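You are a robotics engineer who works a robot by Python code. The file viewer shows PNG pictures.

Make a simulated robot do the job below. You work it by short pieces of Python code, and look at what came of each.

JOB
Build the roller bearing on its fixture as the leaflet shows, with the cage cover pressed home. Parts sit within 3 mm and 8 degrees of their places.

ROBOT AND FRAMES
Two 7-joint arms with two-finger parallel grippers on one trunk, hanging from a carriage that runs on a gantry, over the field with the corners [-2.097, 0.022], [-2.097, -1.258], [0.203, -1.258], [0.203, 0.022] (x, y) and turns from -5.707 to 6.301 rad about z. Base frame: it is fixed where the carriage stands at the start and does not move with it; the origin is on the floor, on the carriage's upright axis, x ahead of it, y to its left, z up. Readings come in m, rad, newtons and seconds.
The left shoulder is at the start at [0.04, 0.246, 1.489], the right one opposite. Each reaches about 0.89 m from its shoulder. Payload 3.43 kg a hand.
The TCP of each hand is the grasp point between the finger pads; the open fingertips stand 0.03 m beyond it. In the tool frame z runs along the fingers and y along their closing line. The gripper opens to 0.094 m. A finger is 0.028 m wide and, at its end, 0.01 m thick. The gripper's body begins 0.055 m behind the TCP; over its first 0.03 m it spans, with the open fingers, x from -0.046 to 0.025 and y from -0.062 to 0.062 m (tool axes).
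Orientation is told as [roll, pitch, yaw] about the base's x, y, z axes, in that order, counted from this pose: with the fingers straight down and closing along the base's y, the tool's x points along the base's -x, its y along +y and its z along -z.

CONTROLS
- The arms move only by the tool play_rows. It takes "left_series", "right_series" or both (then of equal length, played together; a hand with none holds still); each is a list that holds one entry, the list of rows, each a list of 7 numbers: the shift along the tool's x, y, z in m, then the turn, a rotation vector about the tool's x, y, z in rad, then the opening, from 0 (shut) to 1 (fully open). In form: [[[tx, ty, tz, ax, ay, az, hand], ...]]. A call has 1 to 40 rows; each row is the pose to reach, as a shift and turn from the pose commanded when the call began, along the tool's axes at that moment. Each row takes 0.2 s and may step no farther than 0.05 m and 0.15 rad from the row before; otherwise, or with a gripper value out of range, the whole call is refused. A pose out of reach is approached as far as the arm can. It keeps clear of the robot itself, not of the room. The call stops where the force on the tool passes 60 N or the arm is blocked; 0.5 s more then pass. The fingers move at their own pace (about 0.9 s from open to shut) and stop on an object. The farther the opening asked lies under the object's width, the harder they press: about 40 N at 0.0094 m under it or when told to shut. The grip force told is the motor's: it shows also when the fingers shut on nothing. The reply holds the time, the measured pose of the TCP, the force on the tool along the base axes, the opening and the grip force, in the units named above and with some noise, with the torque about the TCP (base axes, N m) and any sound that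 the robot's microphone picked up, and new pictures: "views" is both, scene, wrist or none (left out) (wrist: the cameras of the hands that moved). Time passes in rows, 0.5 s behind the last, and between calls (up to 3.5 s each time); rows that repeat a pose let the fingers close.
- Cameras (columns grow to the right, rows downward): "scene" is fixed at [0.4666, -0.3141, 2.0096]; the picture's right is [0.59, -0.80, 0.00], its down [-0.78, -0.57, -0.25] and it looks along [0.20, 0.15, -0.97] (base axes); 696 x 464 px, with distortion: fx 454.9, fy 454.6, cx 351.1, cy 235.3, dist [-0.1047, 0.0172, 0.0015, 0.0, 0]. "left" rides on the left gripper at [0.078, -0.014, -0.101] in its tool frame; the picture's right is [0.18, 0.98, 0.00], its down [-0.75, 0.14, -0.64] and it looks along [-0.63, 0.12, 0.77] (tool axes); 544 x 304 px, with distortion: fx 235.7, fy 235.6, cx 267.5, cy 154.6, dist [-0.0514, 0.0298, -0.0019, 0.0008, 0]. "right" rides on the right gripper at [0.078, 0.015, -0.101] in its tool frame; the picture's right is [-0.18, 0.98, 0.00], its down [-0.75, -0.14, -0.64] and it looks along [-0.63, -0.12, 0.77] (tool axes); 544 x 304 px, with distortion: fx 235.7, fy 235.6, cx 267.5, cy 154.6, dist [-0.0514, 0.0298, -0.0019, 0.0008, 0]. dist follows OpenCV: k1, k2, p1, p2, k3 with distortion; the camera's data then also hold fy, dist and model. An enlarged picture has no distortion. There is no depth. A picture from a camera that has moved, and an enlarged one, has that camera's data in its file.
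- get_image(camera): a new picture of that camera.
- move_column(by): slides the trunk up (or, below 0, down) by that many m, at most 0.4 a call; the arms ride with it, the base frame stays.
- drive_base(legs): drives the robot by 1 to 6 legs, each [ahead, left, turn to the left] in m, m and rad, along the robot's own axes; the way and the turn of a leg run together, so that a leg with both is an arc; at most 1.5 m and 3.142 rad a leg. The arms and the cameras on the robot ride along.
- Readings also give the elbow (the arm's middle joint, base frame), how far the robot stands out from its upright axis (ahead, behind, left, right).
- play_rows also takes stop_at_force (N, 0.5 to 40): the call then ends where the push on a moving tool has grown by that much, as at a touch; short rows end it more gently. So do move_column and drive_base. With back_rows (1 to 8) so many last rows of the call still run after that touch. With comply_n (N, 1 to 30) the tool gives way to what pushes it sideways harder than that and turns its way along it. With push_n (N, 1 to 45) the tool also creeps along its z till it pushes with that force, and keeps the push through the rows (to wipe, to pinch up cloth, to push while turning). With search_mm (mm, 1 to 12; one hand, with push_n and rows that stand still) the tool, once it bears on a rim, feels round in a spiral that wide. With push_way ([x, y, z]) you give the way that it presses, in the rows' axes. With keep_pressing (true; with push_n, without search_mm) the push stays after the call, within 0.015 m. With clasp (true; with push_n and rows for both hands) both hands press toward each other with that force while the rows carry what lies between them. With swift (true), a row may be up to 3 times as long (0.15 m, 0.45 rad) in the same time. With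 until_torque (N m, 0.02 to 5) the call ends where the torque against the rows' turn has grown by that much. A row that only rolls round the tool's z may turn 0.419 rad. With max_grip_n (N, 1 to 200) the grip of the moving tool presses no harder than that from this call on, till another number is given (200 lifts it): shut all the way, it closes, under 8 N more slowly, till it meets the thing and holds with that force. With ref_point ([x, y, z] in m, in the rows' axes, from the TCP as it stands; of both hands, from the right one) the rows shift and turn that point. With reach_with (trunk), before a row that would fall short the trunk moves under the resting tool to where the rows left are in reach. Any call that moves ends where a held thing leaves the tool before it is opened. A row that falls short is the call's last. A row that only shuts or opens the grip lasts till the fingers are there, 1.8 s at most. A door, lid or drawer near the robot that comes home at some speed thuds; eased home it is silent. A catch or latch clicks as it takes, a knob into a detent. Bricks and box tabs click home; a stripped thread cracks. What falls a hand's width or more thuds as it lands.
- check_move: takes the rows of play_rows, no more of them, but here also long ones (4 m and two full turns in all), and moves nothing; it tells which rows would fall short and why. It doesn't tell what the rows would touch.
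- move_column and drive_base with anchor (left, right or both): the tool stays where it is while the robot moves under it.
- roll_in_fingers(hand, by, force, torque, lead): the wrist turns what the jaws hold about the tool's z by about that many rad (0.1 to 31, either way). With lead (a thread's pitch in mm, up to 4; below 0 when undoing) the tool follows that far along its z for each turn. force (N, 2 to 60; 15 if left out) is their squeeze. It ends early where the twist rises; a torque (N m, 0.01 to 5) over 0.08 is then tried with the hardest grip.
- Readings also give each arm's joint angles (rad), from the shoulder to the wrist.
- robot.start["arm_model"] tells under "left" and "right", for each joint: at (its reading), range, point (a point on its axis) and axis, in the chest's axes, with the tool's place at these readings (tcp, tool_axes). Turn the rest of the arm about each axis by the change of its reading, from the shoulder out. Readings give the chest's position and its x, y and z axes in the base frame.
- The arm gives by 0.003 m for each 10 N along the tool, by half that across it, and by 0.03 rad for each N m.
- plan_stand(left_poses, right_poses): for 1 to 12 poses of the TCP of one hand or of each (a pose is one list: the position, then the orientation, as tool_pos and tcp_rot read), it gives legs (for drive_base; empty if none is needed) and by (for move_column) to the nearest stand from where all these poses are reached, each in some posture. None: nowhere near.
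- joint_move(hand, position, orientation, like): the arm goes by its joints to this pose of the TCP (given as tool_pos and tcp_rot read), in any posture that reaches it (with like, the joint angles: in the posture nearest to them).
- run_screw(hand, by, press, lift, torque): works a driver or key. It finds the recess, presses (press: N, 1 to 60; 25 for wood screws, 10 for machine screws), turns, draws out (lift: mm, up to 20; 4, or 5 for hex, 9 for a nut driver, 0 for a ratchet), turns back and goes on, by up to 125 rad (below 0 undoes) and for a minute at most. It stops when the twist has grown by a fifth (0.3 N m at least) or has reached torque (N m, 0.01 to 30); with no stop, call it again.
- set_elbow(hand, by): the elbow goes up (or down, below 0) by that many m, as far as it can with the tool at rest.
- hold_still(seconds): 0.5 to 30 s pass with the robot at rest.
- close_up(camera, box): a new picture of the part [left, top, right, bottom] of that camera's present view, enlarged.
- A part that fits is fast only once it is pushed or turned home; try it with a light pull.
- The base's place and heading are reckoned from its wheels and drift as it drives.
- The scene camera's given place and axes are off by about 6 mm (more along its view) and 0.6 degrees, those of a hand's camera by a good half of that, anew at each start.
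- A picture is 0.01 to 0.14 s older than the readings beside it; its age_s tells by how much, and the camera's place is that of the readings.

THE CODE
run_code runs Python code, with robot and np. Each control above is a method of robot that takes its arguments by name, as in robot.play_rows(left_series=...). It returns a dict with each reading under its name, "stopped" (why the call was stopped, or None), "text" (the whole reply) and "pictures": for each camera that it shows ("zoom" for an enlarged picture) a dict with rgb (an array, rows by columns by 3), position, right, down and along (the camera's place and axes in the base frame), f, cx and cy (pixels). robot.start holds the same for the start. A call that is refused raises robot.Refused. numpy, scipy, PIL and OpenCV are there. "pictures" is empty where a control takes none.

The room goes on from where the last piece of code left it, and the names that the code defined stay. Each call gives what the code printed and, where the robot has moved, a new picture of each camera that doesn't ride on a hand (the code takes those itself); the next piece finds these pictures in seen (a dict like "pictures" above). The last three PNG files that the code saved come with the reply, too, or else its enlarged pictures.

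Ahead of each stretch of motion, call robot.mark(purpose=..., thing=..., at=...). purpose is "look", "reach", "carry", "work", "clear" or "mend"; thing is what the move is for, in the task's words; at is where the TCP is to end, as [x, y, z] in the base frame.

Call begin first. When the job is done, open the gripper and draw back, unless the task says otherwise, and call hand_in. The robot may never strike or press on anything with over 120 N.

Request:
begin()

```text
The code runs in /workdir/runs/start0.
clock: 0.0
left_tool_pos: [0.6238, 0.1483, 1.1572]
left_tcp_rot: [-0.001, -0.001, 0.001]
left_ft_force: [0.2, 0.2, -0.2]
left_wrist_torque: [0.0, -0.03, 0.03]
left_grip_width: 0.0939
left_finger_force: 0.1
left_joint angles: [0.698, -0.14, -0.024, 1.213, -0.262, -1.93, 0.356]
left_elbow: [0.2793, 0.1983, 1.2506]
right_tool_pos: [0.4464, -0.3199, 1.1666]
right_tcp_rot: [0.001, 0.001, 0.0]
right_ft_force: [-0.4, -0.9, 0.7]
right_wrist_torque: [0.01, 0.03, -0.01]
right_grip_width: 0.0938
right_finger_force: 0.0
right_joint angles: [1.478, 1.012, -1.623, 1.868, -1.459, -0.084, 2.423]
right_elbow: [0.2469, -0.5174, 1.4688]
trunk travel left (down, up): [-0.642, 0.139]
robot x, y, heading: [0.0033, -0.0026, 0.0]
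stands out: [0.674, 0.094, 0.311, 0.589]
chest position: [-0.0, -0.001, 1.4886]
chest axes: [[1.0, 0.0, 0.0], [0.0, 1.0, 0.0], [0.0, 0.0, 1.0]]
at 0 s; pictures: scene
```

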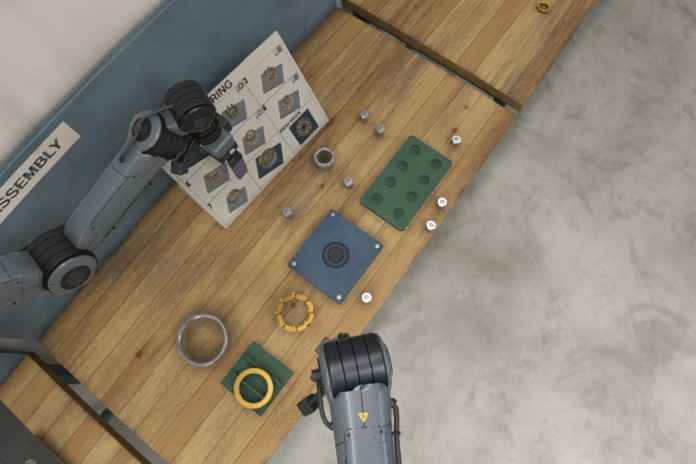

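```python
from PIL import Image
import cv2, json
print({k:(v if k not in('pictures','arm_model') else '...') for k,v in robot.start.items()})
def save(rgb,name): Image.fromarray(np.asarray(rgb).astype(np.uint8)).save(name)
def zoom(cam,box,name=None):
    r=robot.close_up(camera=cam,box=box)
    p=r['pictures']['zoom']
    if name: save(p['rgb'],name)
    return p
z1=zoom('scene',[150,20,345,240],'z1.png')
print({k:v for k,v in z1.items() if k!='rgb'}, z1['rgb'].shape)
L=robot.get_image(camera='left')['pictures']['left']; save(L['rgb'],'l.png')
R=robot.get_image(camera='right')['pictures']['right']; save(R['rgb'],'r.png')
print({k:v for k,v in L.items() if k!='rgb'})
print({k:v for k,v in robot.start['pictures']['scene'].items() if k!='rgb'})
print(robot.start['arm_model'])
```

```text
{'stopped': None, 'text': 'clock: 0.0\nleft_tool_pos: [0.6238, 0.1483, 1.1572]\nleft_tcp_rot: [-0.001, -0.001, 0.001]\nleft_ft_force: [0.2, 0.2, -0.2]\nleft_wrist_torque: [0.0, -0.03, 0.03]\nleft_grip_width: 0.0939\nleft_finger_force: 0.1\nleft_joint angles: [0.698, -0.14, -0.024, 1.213, -0.262, -1.93, 0.356]\nleft_elbow: [0.2793, 0.1983, 1.2506]\nright_tool_pos: [0.4464, -0.3199, 1.1666]\nright_tcp_rot: [0.001, 0.001, 0.0]\nright_ft_force: [-0.4, -0.9, 0.7]\nright_wrist_torque: [0.01, 0.03, -0.01]\nright_grip_width: 0.0938\nright_finger_force: 0.0\nright_joint angles: [1.478, 1.012, -1.623, 1.868, -1.459, -0.084, 2.423]\nright_elbow: [0.2469, -0.5174, 1.4688]\ntrunk travel left (down, up): [-0.642, 0.139]\nrobot x, y, heading: [0.0033, -0.0026, 0.0]\nstands out: [0.674, 0.094, 0.311, 0.589]\nchest position: [-0.0, -0.001, 1.4886]\nchest axes: [[1.0, 0.0, 0.0], [0.0, 1.0, 0.0], [0.0, 0.0, 1.0]]', 'clock': 0.0, 'left_tool_pos': [0.6238, 0.1483, 1.1572], 'left_tcp_rot': [-0.001, -0.001, 0.001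], 'left_ft_force': [0.2, 0.2, -0.2], 'left_wrist_torque': [0.0, -0.03, 0.03], 'left_grip_width': 0.0939, 'left_finger_force': 0.1, 'left_joint angles': [0.698, -0.14, -0.024, 1.213, -0.262, -1.93, 0.356], 'left_elbow': [0.2793, 0.1983, 1.2506], 'right_tool_pos': [0.4464, -0.3199, 1.1666], 'right_tcp_rot': [0.001, 0.001, 0.0], 'right_ft_force': [-0.4, -0.9, 0.7], 'right_wrist_torque': [0.01, 0.03, -0.01], 'right_grip_width': 0.0938, 'right_finger_force': 0.0, 'right_joint angles': [1.478, 1.012, -1.623, 1.868, -1.459, -0.084, 2.423], 'right_elbow': [0.2469, -0.5174, 1.4688], 'trunk travel left (down, up)': [-0.642, 0.139], 'robot x, y, heading': [0.0033, -0.0026, 0.0], 'stands out': [0.674, 0.094, 0.311, 0.589], 'chest position': [-0.0, -0.001, 1.4886], 'chest axes': [[1.0, 0.0, 0.0], [0.0, 1.0, 0.0], [0.0, 0.0, 1.0]], 'pictures': '...', 'arm_model': '...'}
{'position': array([ 0.4666, -0.3141,  2.0096]), 'right': array([ 0.5944, -0.8042,  0.    ]), 'down': array([-0.7779, -0.575 , -0.2535]), 'along': array([ 0.2038,  0.1507, -0.9673]), 'f': 905.7, 'cx': 563.8, 'cy': 450.2, 'age_s': 0.046} (460, 696, 3)
{'position': array([0.5468, 0.1357, 1.2584]), 'right': array([-1.836e-01,  9.830e-01, -7.000e-04]), 'down': array([0.754 , 0.1413, 0.6415]), 'along': array([ 0.6308,  0.1172, -0.7671]), 'f': 235.7, 'cx': 267.5, 'cy': 154.6, 'fy': 235.6, 'dist': array([-0.0514,  0.0298, -0.0019,  0.0008,  0.    ]), 'model': 'radial', 'age_s': 0.04}
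{'position': array([ 0.4666, -0.3141,  2.0096]), 'right': array([ 0.5944, -0.8042,  0.    ]), 'down': array([-0.7779, -0.575 , -0.2535]), 'along': array([ 0.2038,  0.1507, -0.9673]), 'f': 454.9, 'cx': 351.1, 'cy': 235.3, 'fy': 454.6, 'dist': array([-0.1047,  0.0172,  0.0015,  0.    ,  0.    ]), 'model': 'radial', 'age_s': 0.046}
{'left': {'at': [0.699, -0.14015, -0.02461, 1.21335, -0.2618, -1.93016, 0.35517], 'range': [[-1.15192, 2.96706], [-0.40143, 2.56563], [-2.56563, 2.56563], [0.03491, 2.51327], [-1.46608, 1.46608], [-2.00713, 2.00713], [-3.00197, 3.00197]], 'point': [[0.04, 0.1732, 0.0], [0.04, 0.2462, 0.0], [0.1048, 0.232, -0.077], [0.2797, 0.1981, -0.2366], [0.5555, 0.174, -0.1697], [0.6241, 0.1485, -0.1422], [0.6241, 0.1485, -0.1972]], 'axis': [[0.0, -1.0, 0.0], [0.7655, 0.0, 0.6435], [-0.6371, 0.1397, 0.758], [-0.1087, -0.9899, 0.091], [-0.3299, 0.1223, 0.9361], [-0.3477, -0.9376, 0.0], [-0.0002, 0.0001, 1.0]], 'slides': [False, False, False, False, False, False, False], 'tcp': [0.6241, 0.1485, -0.3322], 'tool_axes': [[-1.0, -0.0001, -0.0002], [-0.0001, 1.0, -0.0001], [0.0002, -0.0001, -1.0]]}, 'right': {'at': [1.47882, 1.01264, -1.62385, 1.8668, -1.45997, -0.08447, 2.42234], 'range': [[-1.15192, 2.96706], [-0.40143, 2.56563], [-2.56563, 2.56563], [0.03491, 2.51327], [-1.46608, 1.46608], [-2.00713, 2.00713], [-3.00197, 3.00197]], 'point': [[0.04, -0.1732, 0.0], [0.04, -0.2462, 0.0], [0.0936, -0.3324, -0.0049], [0.2449, -0.517, -0.0205], [0.4518, -0.3244, -0.0545], [0.4468, -0.32, -0.1324], [0.4468, -0.32, -0.1874]], 'axis': [[0.0, -1.0, 0.0], [-0.0918, 0.0, -0.9958], [0.5273, -0.8483, -0.0486], [0.1365, 0.0281, 0.9902], [0.7491, -0.6571, -0.0846], [0.6594, 0.7518, -0.0005], [-0.0005, -0.0002, -1.0]], 'slides': [False, False, False, False, False, False, False],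 'tcp': [0.4467, -0.3201, -0.3224], 'tool_axes': [[-1.0, 0.0008, 0.0005], [0.0008, 1.0, -0.0002], [-0.0005, -0.0002, -1.0]]}}
at 0 s; pictures: z1.png, l.png, r.png
```

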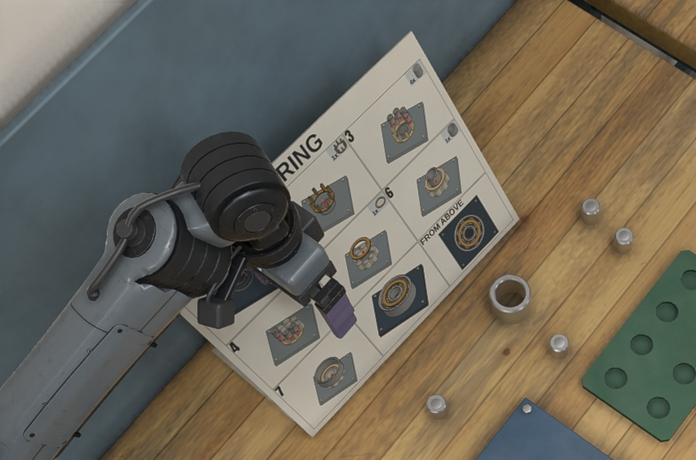

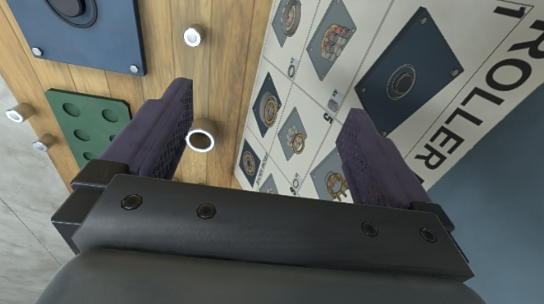

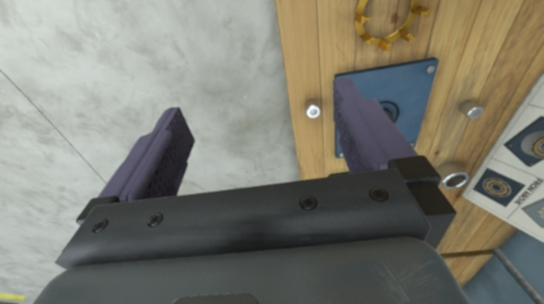

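```python
def rot(rgb,deg):
    return np.array(Image.fromarray(np.asarray(rgb).astype(np.uint8)).rotate(deg,resample=Image.BICUBIC,expand=True))
a=zoom('scene',[230,40,340,150]); save(rot(a['rgb'],-45),'a.png')
b=zoom('scene',[195,115,305,225]); save(rot(b['rgb'],-45),'b.png')
c=zoom('left',[230,0,544,210]); save(rot(c['rgb'],110),'c.png')
print(a['rgb'].shape)
```

```text
(460, 696, 3)
at 0 s; pictures: a.png, b.png, c.png
```

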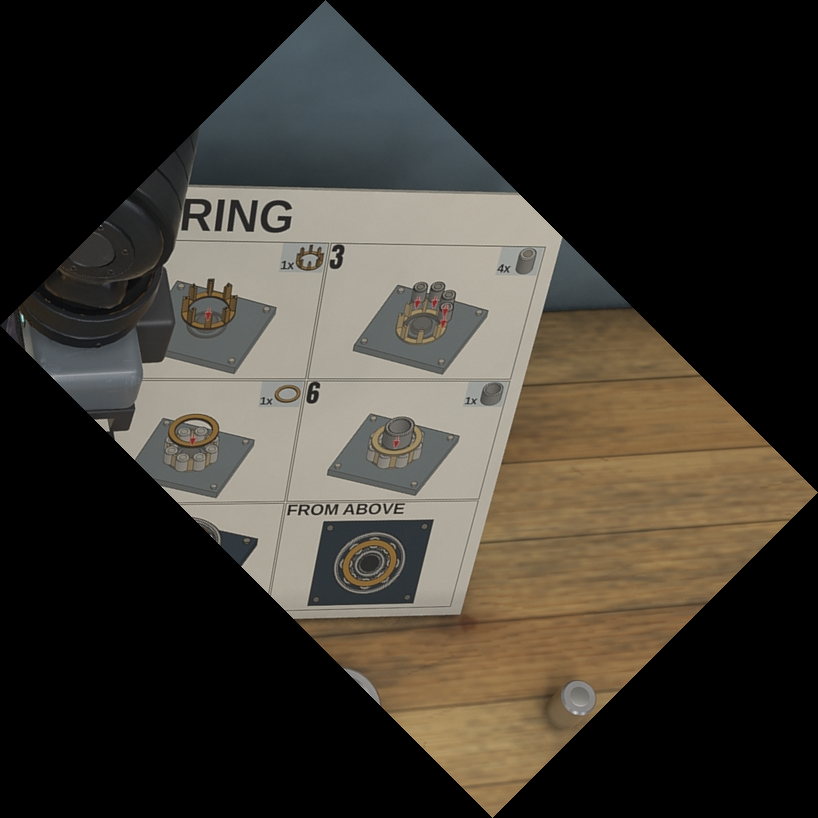

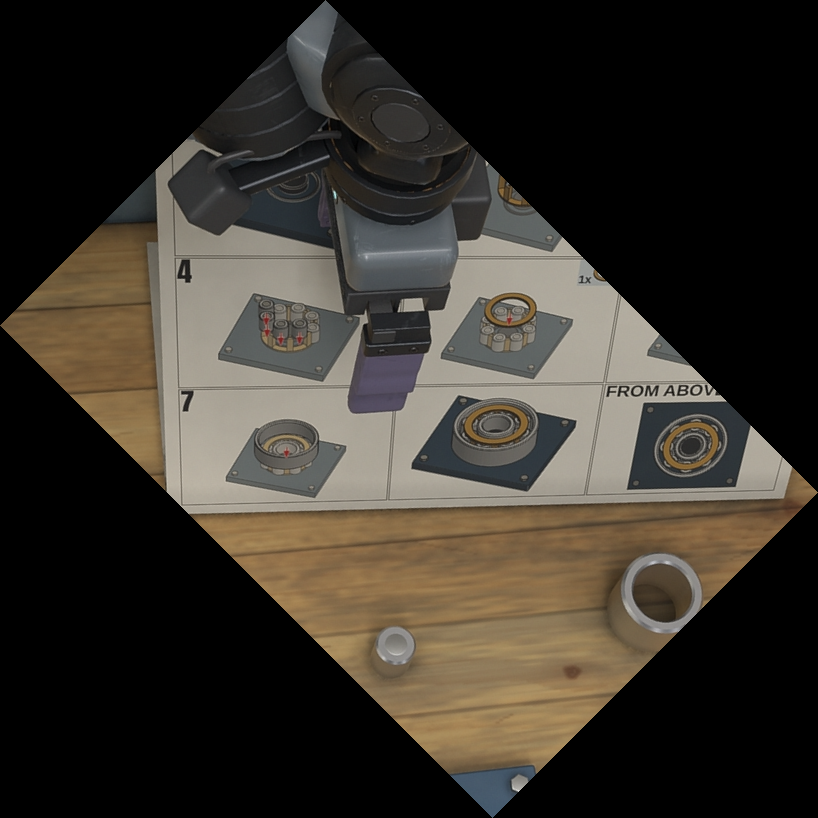

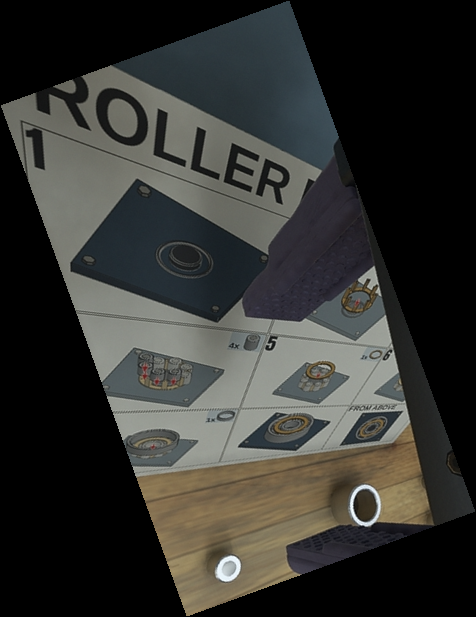

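```python
def zc(cam,cx,cy,w,h=None):
    h=h or w*2/3
    return zoom(cam,[cx-w/2,cy-h/2,cx+w/2,cy+h/2])
def tile(imgs,n):
    H=max(i.shape[0] for i in imgs);W=max(i.shape[1] for i in imgs)
    rows=(len(imgs)+n-1)//n
    o=np.zeros((H*rows,W*n,3),np.uint8)
    for k,i in enumerate(imgs):
        o[(k//n)*H:(k//n)*H+i.shape[0],(k%n)*W:(k%n)*W+i.shape[1]]=i
    return o
ims=[]
for (x,y) in [(234,113),(273,78),(216,177),(254,139),(289,103),(236,197),(269,159),(304,126)]:
    p=zc('scene',x,y,48)
    im=Image.fromarray(p['rgb'].astype(np.uint8)).rotate(-45,resample=Image.BICUBIC)
    ims.append(np.array(im)[:,118:578])
save(tile(ims[:4],2),'a.png');save(tile(ims[4:],2),'b.png')
```

```text
at 0 s; pictures: a.png, b.png
```

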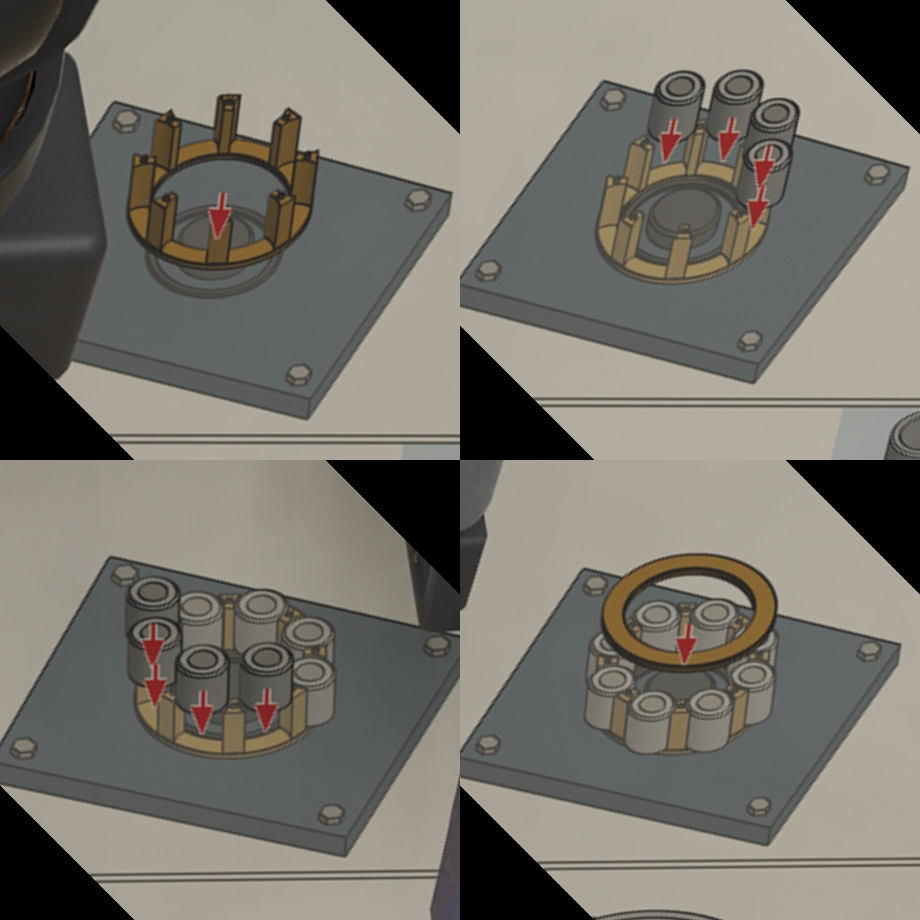

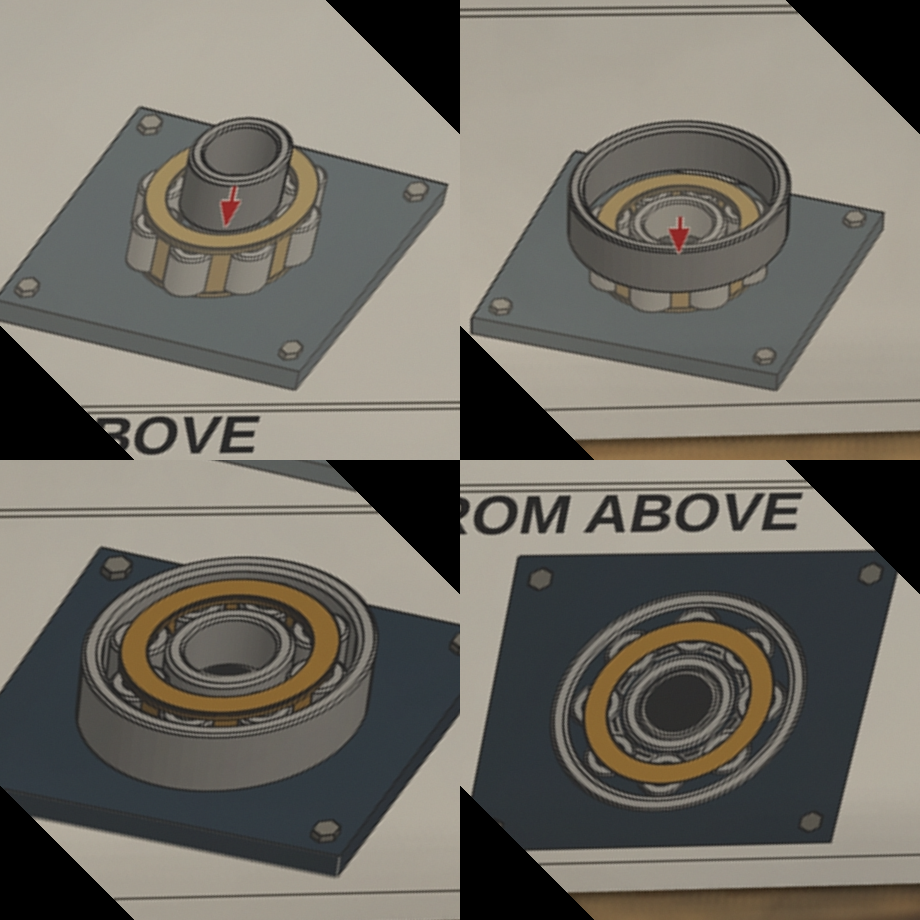

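```python
pf=zc('scene',336,256,150); save(pf['rgb'],'a.png')
pc=zc('scene',295,313,75); 
pv=zc('scene',256,380,120); 
po=zc('scene',202,340,100); 
pi=zc('scene',324,159,60); 
save(tile([pc['rgb'],pv['rgb'],po['rgb'],pi['rgb']],2),'b.png')
pt=zc('scene',400,175,210); save(pt['rgb'],'c.png')
```

```text
at 0 s; pictures: a.png, b.png, c.png
```

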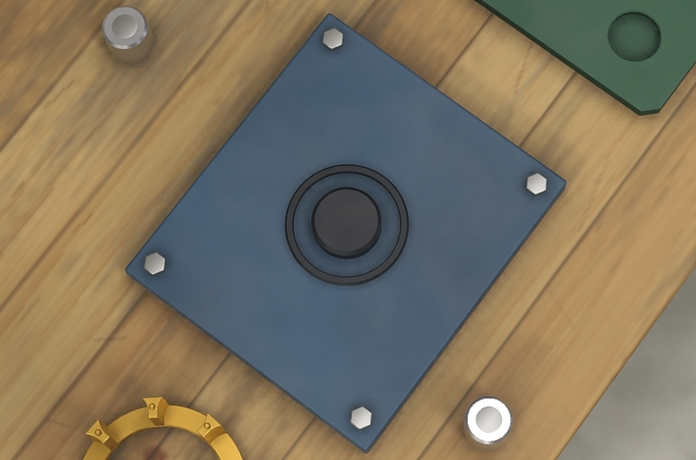

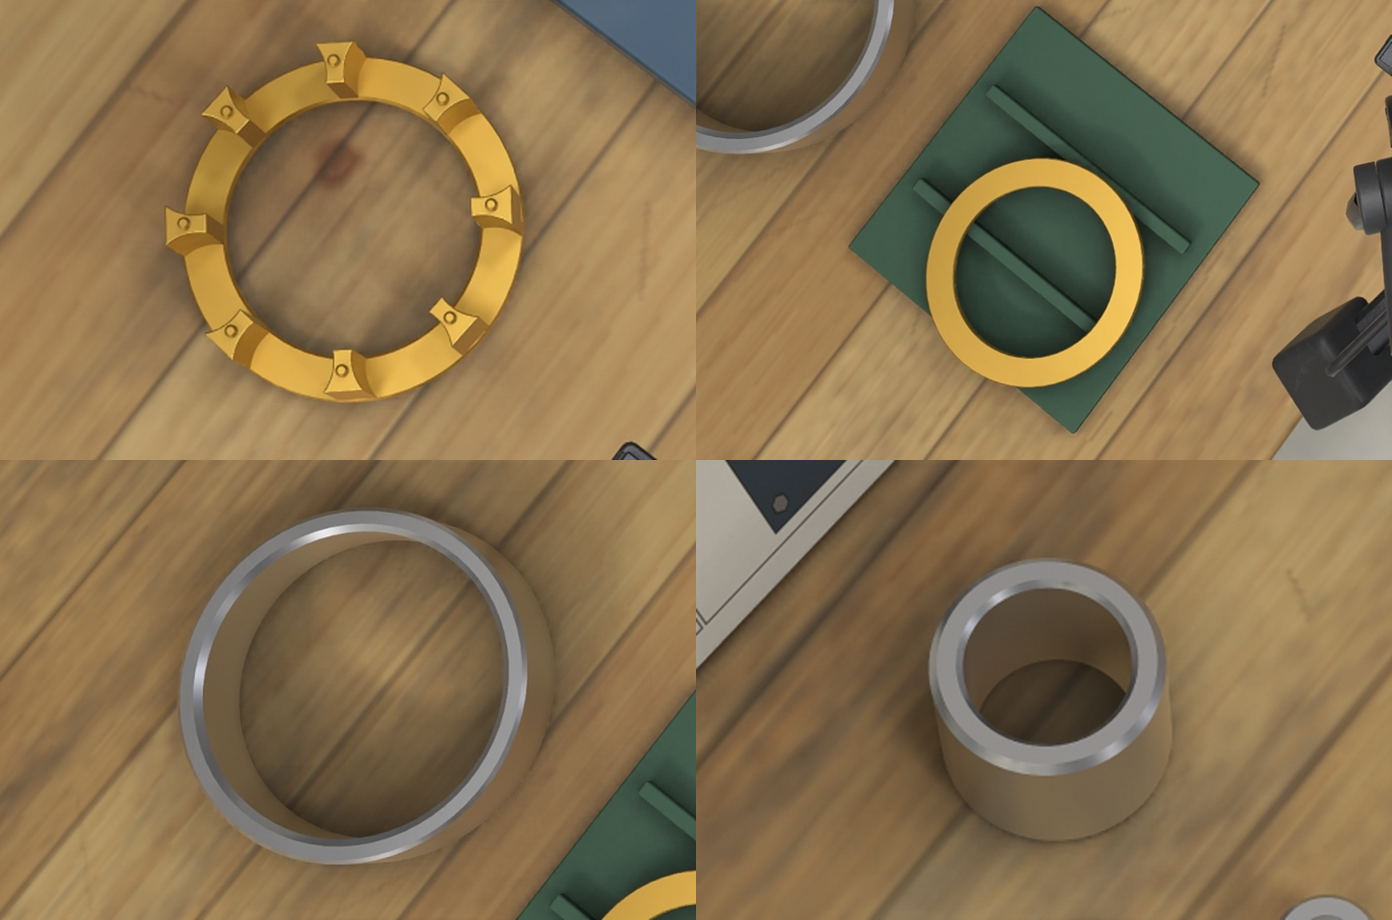

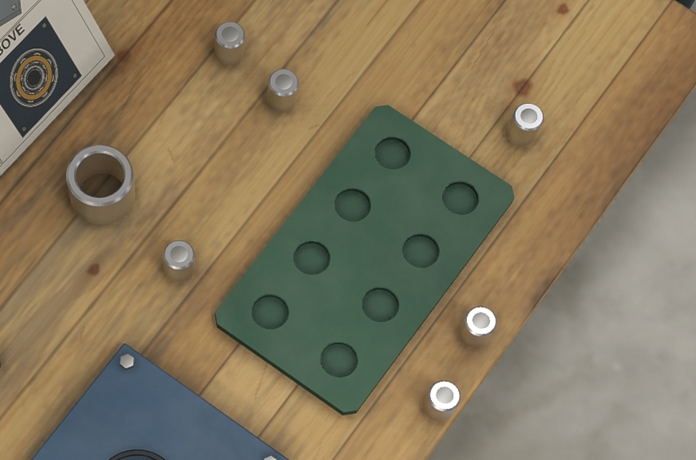

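```python
def ray(p,u,v):
    f=p['f'];fy=p.get('fy',f)
    if 'dist' in p and p['dist'] is not None:
        K=np.array([[f,0,p['cx']],[0,fy,p['cy']],[0,0,1.]])
        xy=cv2.undistortPointsIter(np.array([[[u,v]]],float),K,np.array(p['dist'],float),None,None,(3,100,1e-10))[0,0]
    else: xy=np.array([(u-p['cx'])/f,(v-p['cy'])/fy])
    d=xy[0]*np.array(p['right'])+xy[1]*np.array(p['down'])+np.array(p['along'])
    return np.array(p['position'],float),d/np.linalg.norm(d)
def onz(p,u,v,z):
    o,d=ray(p,u,v); return o+d*(z-o[2])/d[2]
def proj(p,X):
    X=np.atleast_2d(X)-np.array(p['position'])
    x=X@np.array(p['right']);y=X@np.array(p['down']);z=X@np.array(p['along'])
    x=x/z;y=y/z
    if 'dist' in p and p['dist'] is not None:
        k1,k2,p1,p2,k3=p['dist'];r2=x*x+y*y;s=1+k1*r2+k2*r2*r2+k3*r2**3
        x,y=x*s+2*p1*x*y+p2*(r2+2*x*x),y*s+p1*(r2+2*y*y)+2*p2*x*y
    return np.stack([p['f']*x+p['cx'],p.get('fy',p['f'])*y+p['cy']],-1)
def tri(rays):
    A=np.zeros((3,3));b=np.zeros(3)
    for o,d in rays:
        M=np.eye(3)-np.outer(d,d);A+=M;b+=M@o
    X=np.linalg.solve(A,b)
    return X,[round(float(np.linalg.norm(np.cross(X-o,d))),4) for o,d in rays]
np.set_printoptions(precision=4,suppress=True)
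S=robot.start['pictures']['scene']
zl=zoom('left',[0,0,272,170],'a.png'); zr=zoom('right',[280,0,544,200],'b.png')
print(zl['rgb'].shape)
print(tri([ray(pf,125,27),ray(L,192,37),ray(R,477,110)]))
print(tri([ray(pf,489,420),ray(R,313,111)]))
print(tri([ray(pf,332,38),ray(L,134,69)]))
print(tri([ray(pf,537,184),ray(L,37,52)]))
print(tri([ray(pf,154,263),ray(R,431,69)]))
print(tri([ray(pi,352,206),ray(L,200,140),ray(R,455,181)]))
```

```text
(307, 544, 3)
(array([0.6543, 0.0391, 0.8812]), [0.0061, 0.002, 0.0045])
(array([ 0.5983, -0.2632,  0.8838]), [0.0015, 0.0015])
(array([ 0.7258, -0.0615,  0.8644]), [0.001, 0.001])
(array([ 0.7244, -0.2076,  0.8693]), [0.0007, 0.0007])
(array([ 0.5572, -0.0632,  0.8811]), [0.0023, 0.0023])
(array([0.8362, 0.0525, 0.8921]), [0.0058, 0.004, 0.0033])
at 0 s; pictures: a.png, b.png
```

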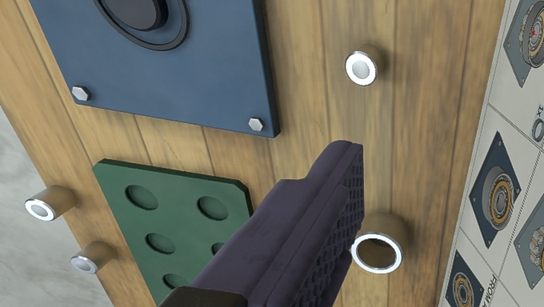

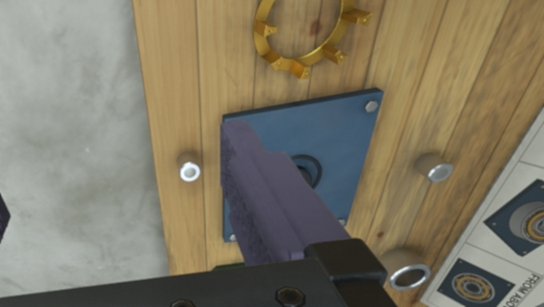

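```python
rpx=[(287,212),(366,297),(348,181),(364,114),(381,128),(456,138),(442,202),(431,225)]
for u,v in rpx: print((u,v),onz(S,u,v,0.88))
for n,(u,v,z) in dict(fix=(336,254,0.865),cage=(296,313,0.853),outer=(203,339,0.89),cover=(254,387,0.89),inner=(324,157,0.89),farring=(543,7,0.87)).items(): print(n,onz(S,u,v,z))
def ortho(p,c,half,z,res=0.0002):
    # image: up = +x , left = +y
    n=int(round(2*half/res))
    g=(np.arange(n)-(n-1)/2)*res
    X=np.stack([c[0]-g[:,None]+0*g[None,:],c[1]-g[None,:]+0*g[:,None],np.full((n,n),z)],-1).reshape(-1,3)
    uv=proj(p,X).reshape(n,n,2).astype(np.float32)
    return cv2.remap(p['rgb'].astype(np.uint8),uv[...,0],uv[...,1],cv2.INTER_CUBIC)
def o2w(c,half,res,u,v):
    n=int(round(2*half/res)); return np.array([c[0]-(v-(n-1)/2)*res,c[1]-(u-(n-1)/2)*res])
big=zoom('scene',[100,80,600,440])
save(ortho(big,[0.7,-0.1],0.6,0.85,0.001),'a.png')
rz=[zc('scene',u,v+1,36) for u,v in rpx]
save(tile([p['rgb'][60:400,178:518] for p in rz],4),'b.png')
pf2=zc('scene',336,255,50); save(pf2['rgb'],'c.png')
```

```text
(287, 212) [0.6558 0.0338 0.88  ]
(366, 297) [ 0.5992 -0.262   0.88  ]
(348, 181) [ 0.8197 -0.0428  0.88  ]
(364, 114) [1.0071 0.0408 0.88  ]
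(381, 128) [ 0.9998 -0.0224  0.88  ]
(456, 138) [ 1.0991 -0.2055  0.88  ]
(442, 202) [ 0.9197 -0.2765  0.88  ]
(431, 225) [ 0.8499 -0.2882  0.88  ]
fix [ 0.6446 -0.1341  0.865 ]
cage [ 0.4644 -0.1426  0.853 ]
outer [ 0.2778 -0.0046  0.89  ]
cover [ 0.2662 -0.1756  0.89  ]
inner [0.8337 0.0475 0.89  ]
farring [ 1.6667 -0.1799  0.87  ]
at 0 s; pictures: a.png, b.png, c.png
```

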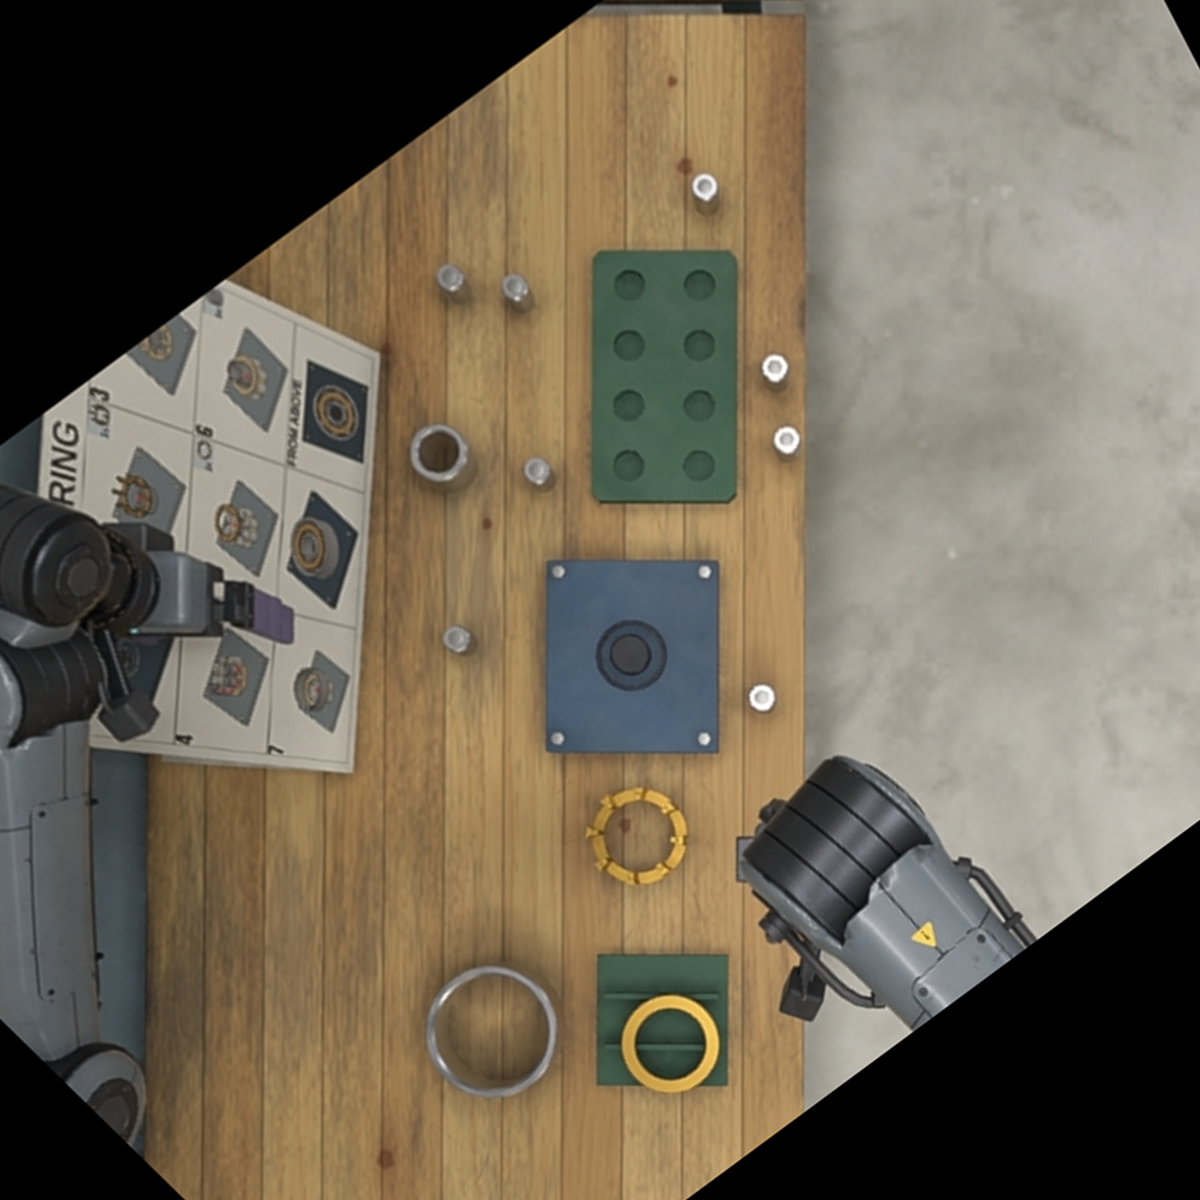

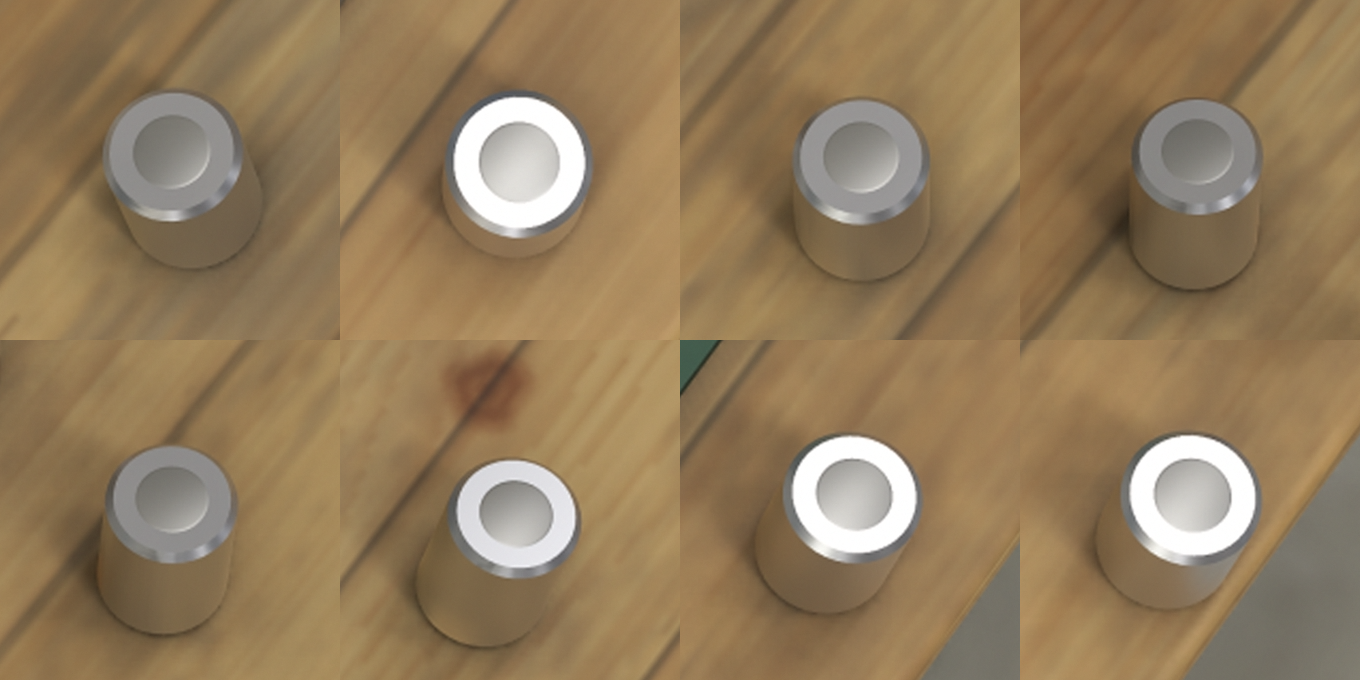

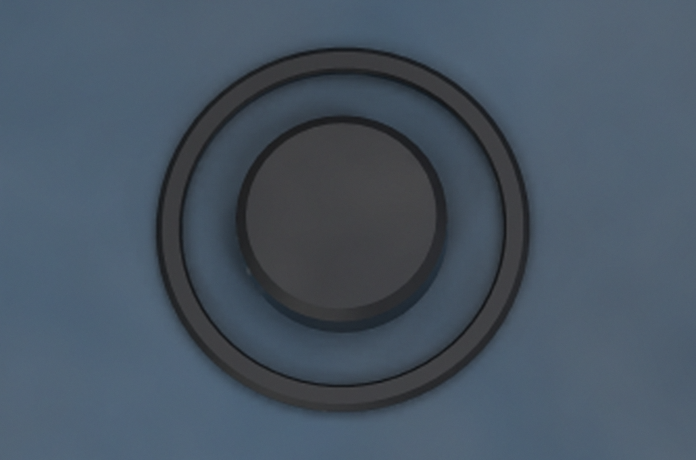

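```python
from scipy.ndimage import map_coordinates, gaussian_filter, gaussian_filter1d
from scipy.optimize import least_squares
def zat(cam,base,X,size):
    # zoom on world point X, size = metres to cover (short side)
    X=np.array(X,float);uv=proj(base,X)[0]
    d=(X-np.array(base['position']))@np.array(base['along'])
    h=size*base['f']/d
    asp=696/464 if cam=='scene' else 544/304
    return zoom(cam,[uv[0]-h*asp/2,uv[1]-h/2,uv[0]+h*asp/2,uv[1]+h/2])
def grid(im,c,half,res,step=0.01):
    im=im.copy();n=im.shape[0]
    for k in range(-int(half/step),int(half/step)+1):
        q=int(round((n-1)/2+k*step/res))
        for j in range(-int(half/step),int(half/step)+1):
            r=int(round((n-1)/2+j*step/res))
            cv2.drawMarker(im,(q,r),(255,0,0) if (k or j) else (0,255,0),cv2.MARKER_CROSS,5,1)
    return im
pc=zat('scene',S,[0.4644,-0.1426,0.865],0.115)
pv=zat('scene',S,[0.2662,-0.1756,0.89],0.115)
po=zat('scene',S,[0.2778,-0.0046,0.885],0.15)
save(grid(ortho(pc,[0.464,-0.142],0.06,0.85,0.000125),None,0.06,0.000125),'a.png')
pv2=zat('scene',S,[0.28,-0.17,0.87],0.2)
save(grid(ortho(pv2,[0.28,-0.17],0.08,0.85,0.0002),None,0.08,0.0002),'b.png')
save(grid(ortho(po,[0.274,0.002],0.08,0.85,0.0002),None,0.08,0.0002),'c.png')
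```

```text
at 0 s; pictures: a.png, b.png, c.png
```

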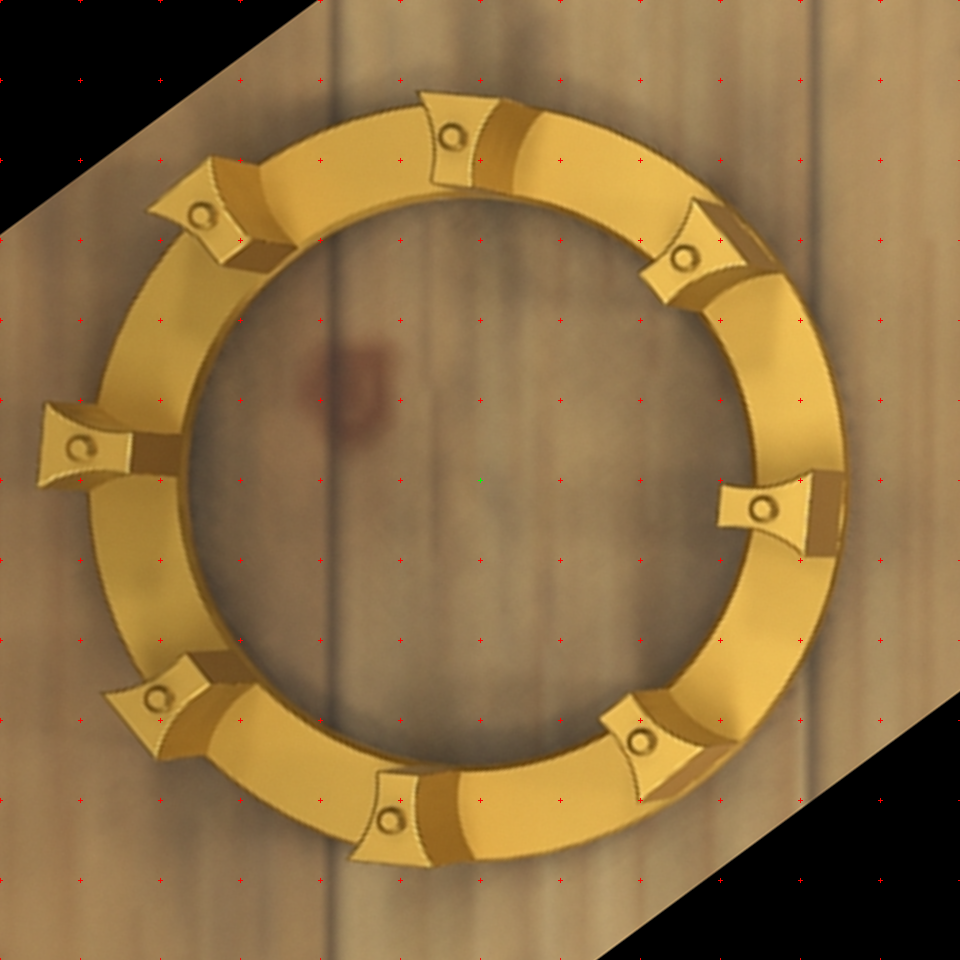

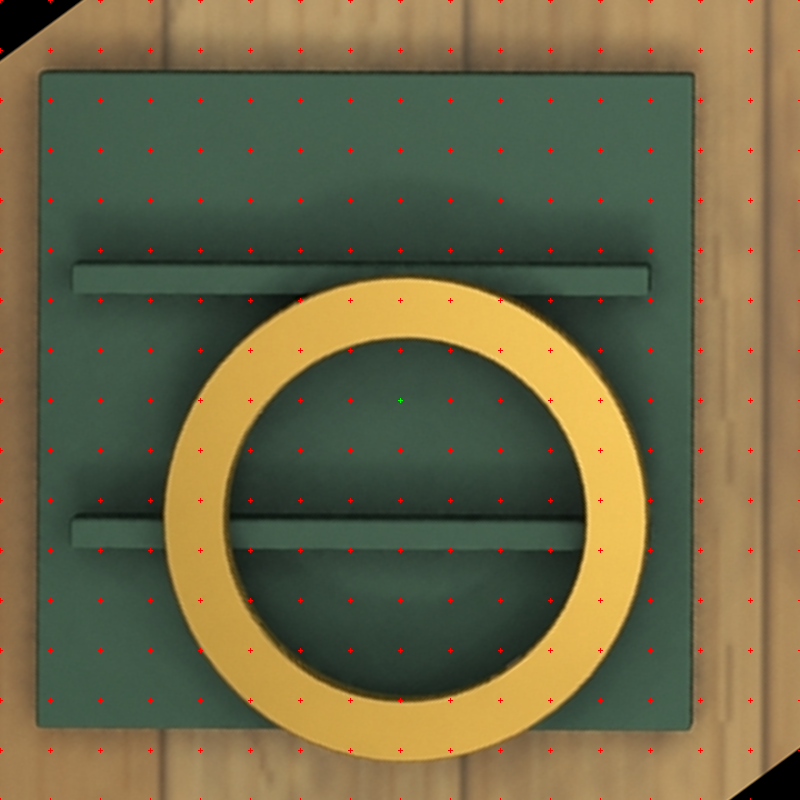

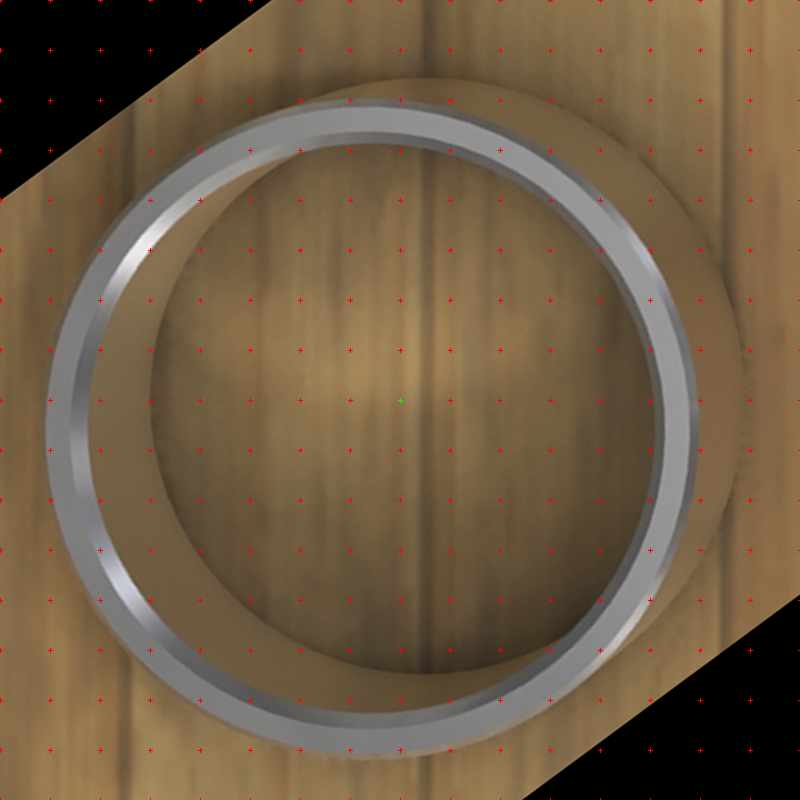

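```python
for i in range(4):
    r=robot.get_image(camera='right'); p=r['pictures']['right']
    print(p['position'],p['along'],p['right'],r.get('right_tool_pos'),r.get('right_tcp_rot'),r.get('clock'))
print(r['text'])
r=robot.close_up(camera='right',box=[280,0,544,200]);print(r['text'],r.keys())
SC={}
for i,p in enumerate(rz): SC['r%d'%i]=p
SC['cage']=pc;SC['cover']=pv;SC['outer']=po;SC['stand']=pv2
SC['inner']=zat('scene',S,[0.8337,0.0475,0.875],0.1)
SC['fix']=zat('scene',S,[0.6446,-0.1341,0.865],0.09)
for i,(x,y) in enumerate([(0.727,-0.061),(0.727,-0.207),(0.562,-0.207),(0.562,-0.061)]):
    SC['b%d'%i]=zat('scene',S,[x,y,0.865],0.06)
SC['tray0']=zat('scene',S,[0.865,-0.164,0.86],0.16)
SC['tray1']=zat('scene',S,[0.985,-0.164,0.86],0.16)
save(tile([SC['b%d'%i]['rgb'] for i in range(4)]+[SC['tray0']['rgb'],SC['tray1']['rgb']],2),'a.png')
p=zoom('scene',[0,180,300,464],'b.png')
p=zoom('right',[60,60,460,240],'c.png')
```

```text
[ 0.3694 -0.3045  1.2699] [ 0.6296 -0.1181 -0.768 ] [ 0.1841  0.9829 -0.0002] None None None
[ 0.3694 -0.3045  1.2699] [ 0.6296 -0.1181 -0.768 ] [ 0.1841  0.9829 -0.0002] None None None
[ 0.3694 -0.3045  1.2699] [ 0.6296 -0.1181 -0.768 ] [ 0.1841  0.9829 -0.0002] None None None
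[ 0.3694 -0.3045  1.2699] [ 0.6296 -0.1181 -0.768 ] [ 0.1841  0.9829 -0.0002] None None None
taken
1.51 times; it has an f, cx and cy of its own dict_keys(['stopped', 'text', '1.51 times; it has an f, cx and cy of its own', 'pictures'])
at 0 s; pictures: a.png, b.png, c.png
```

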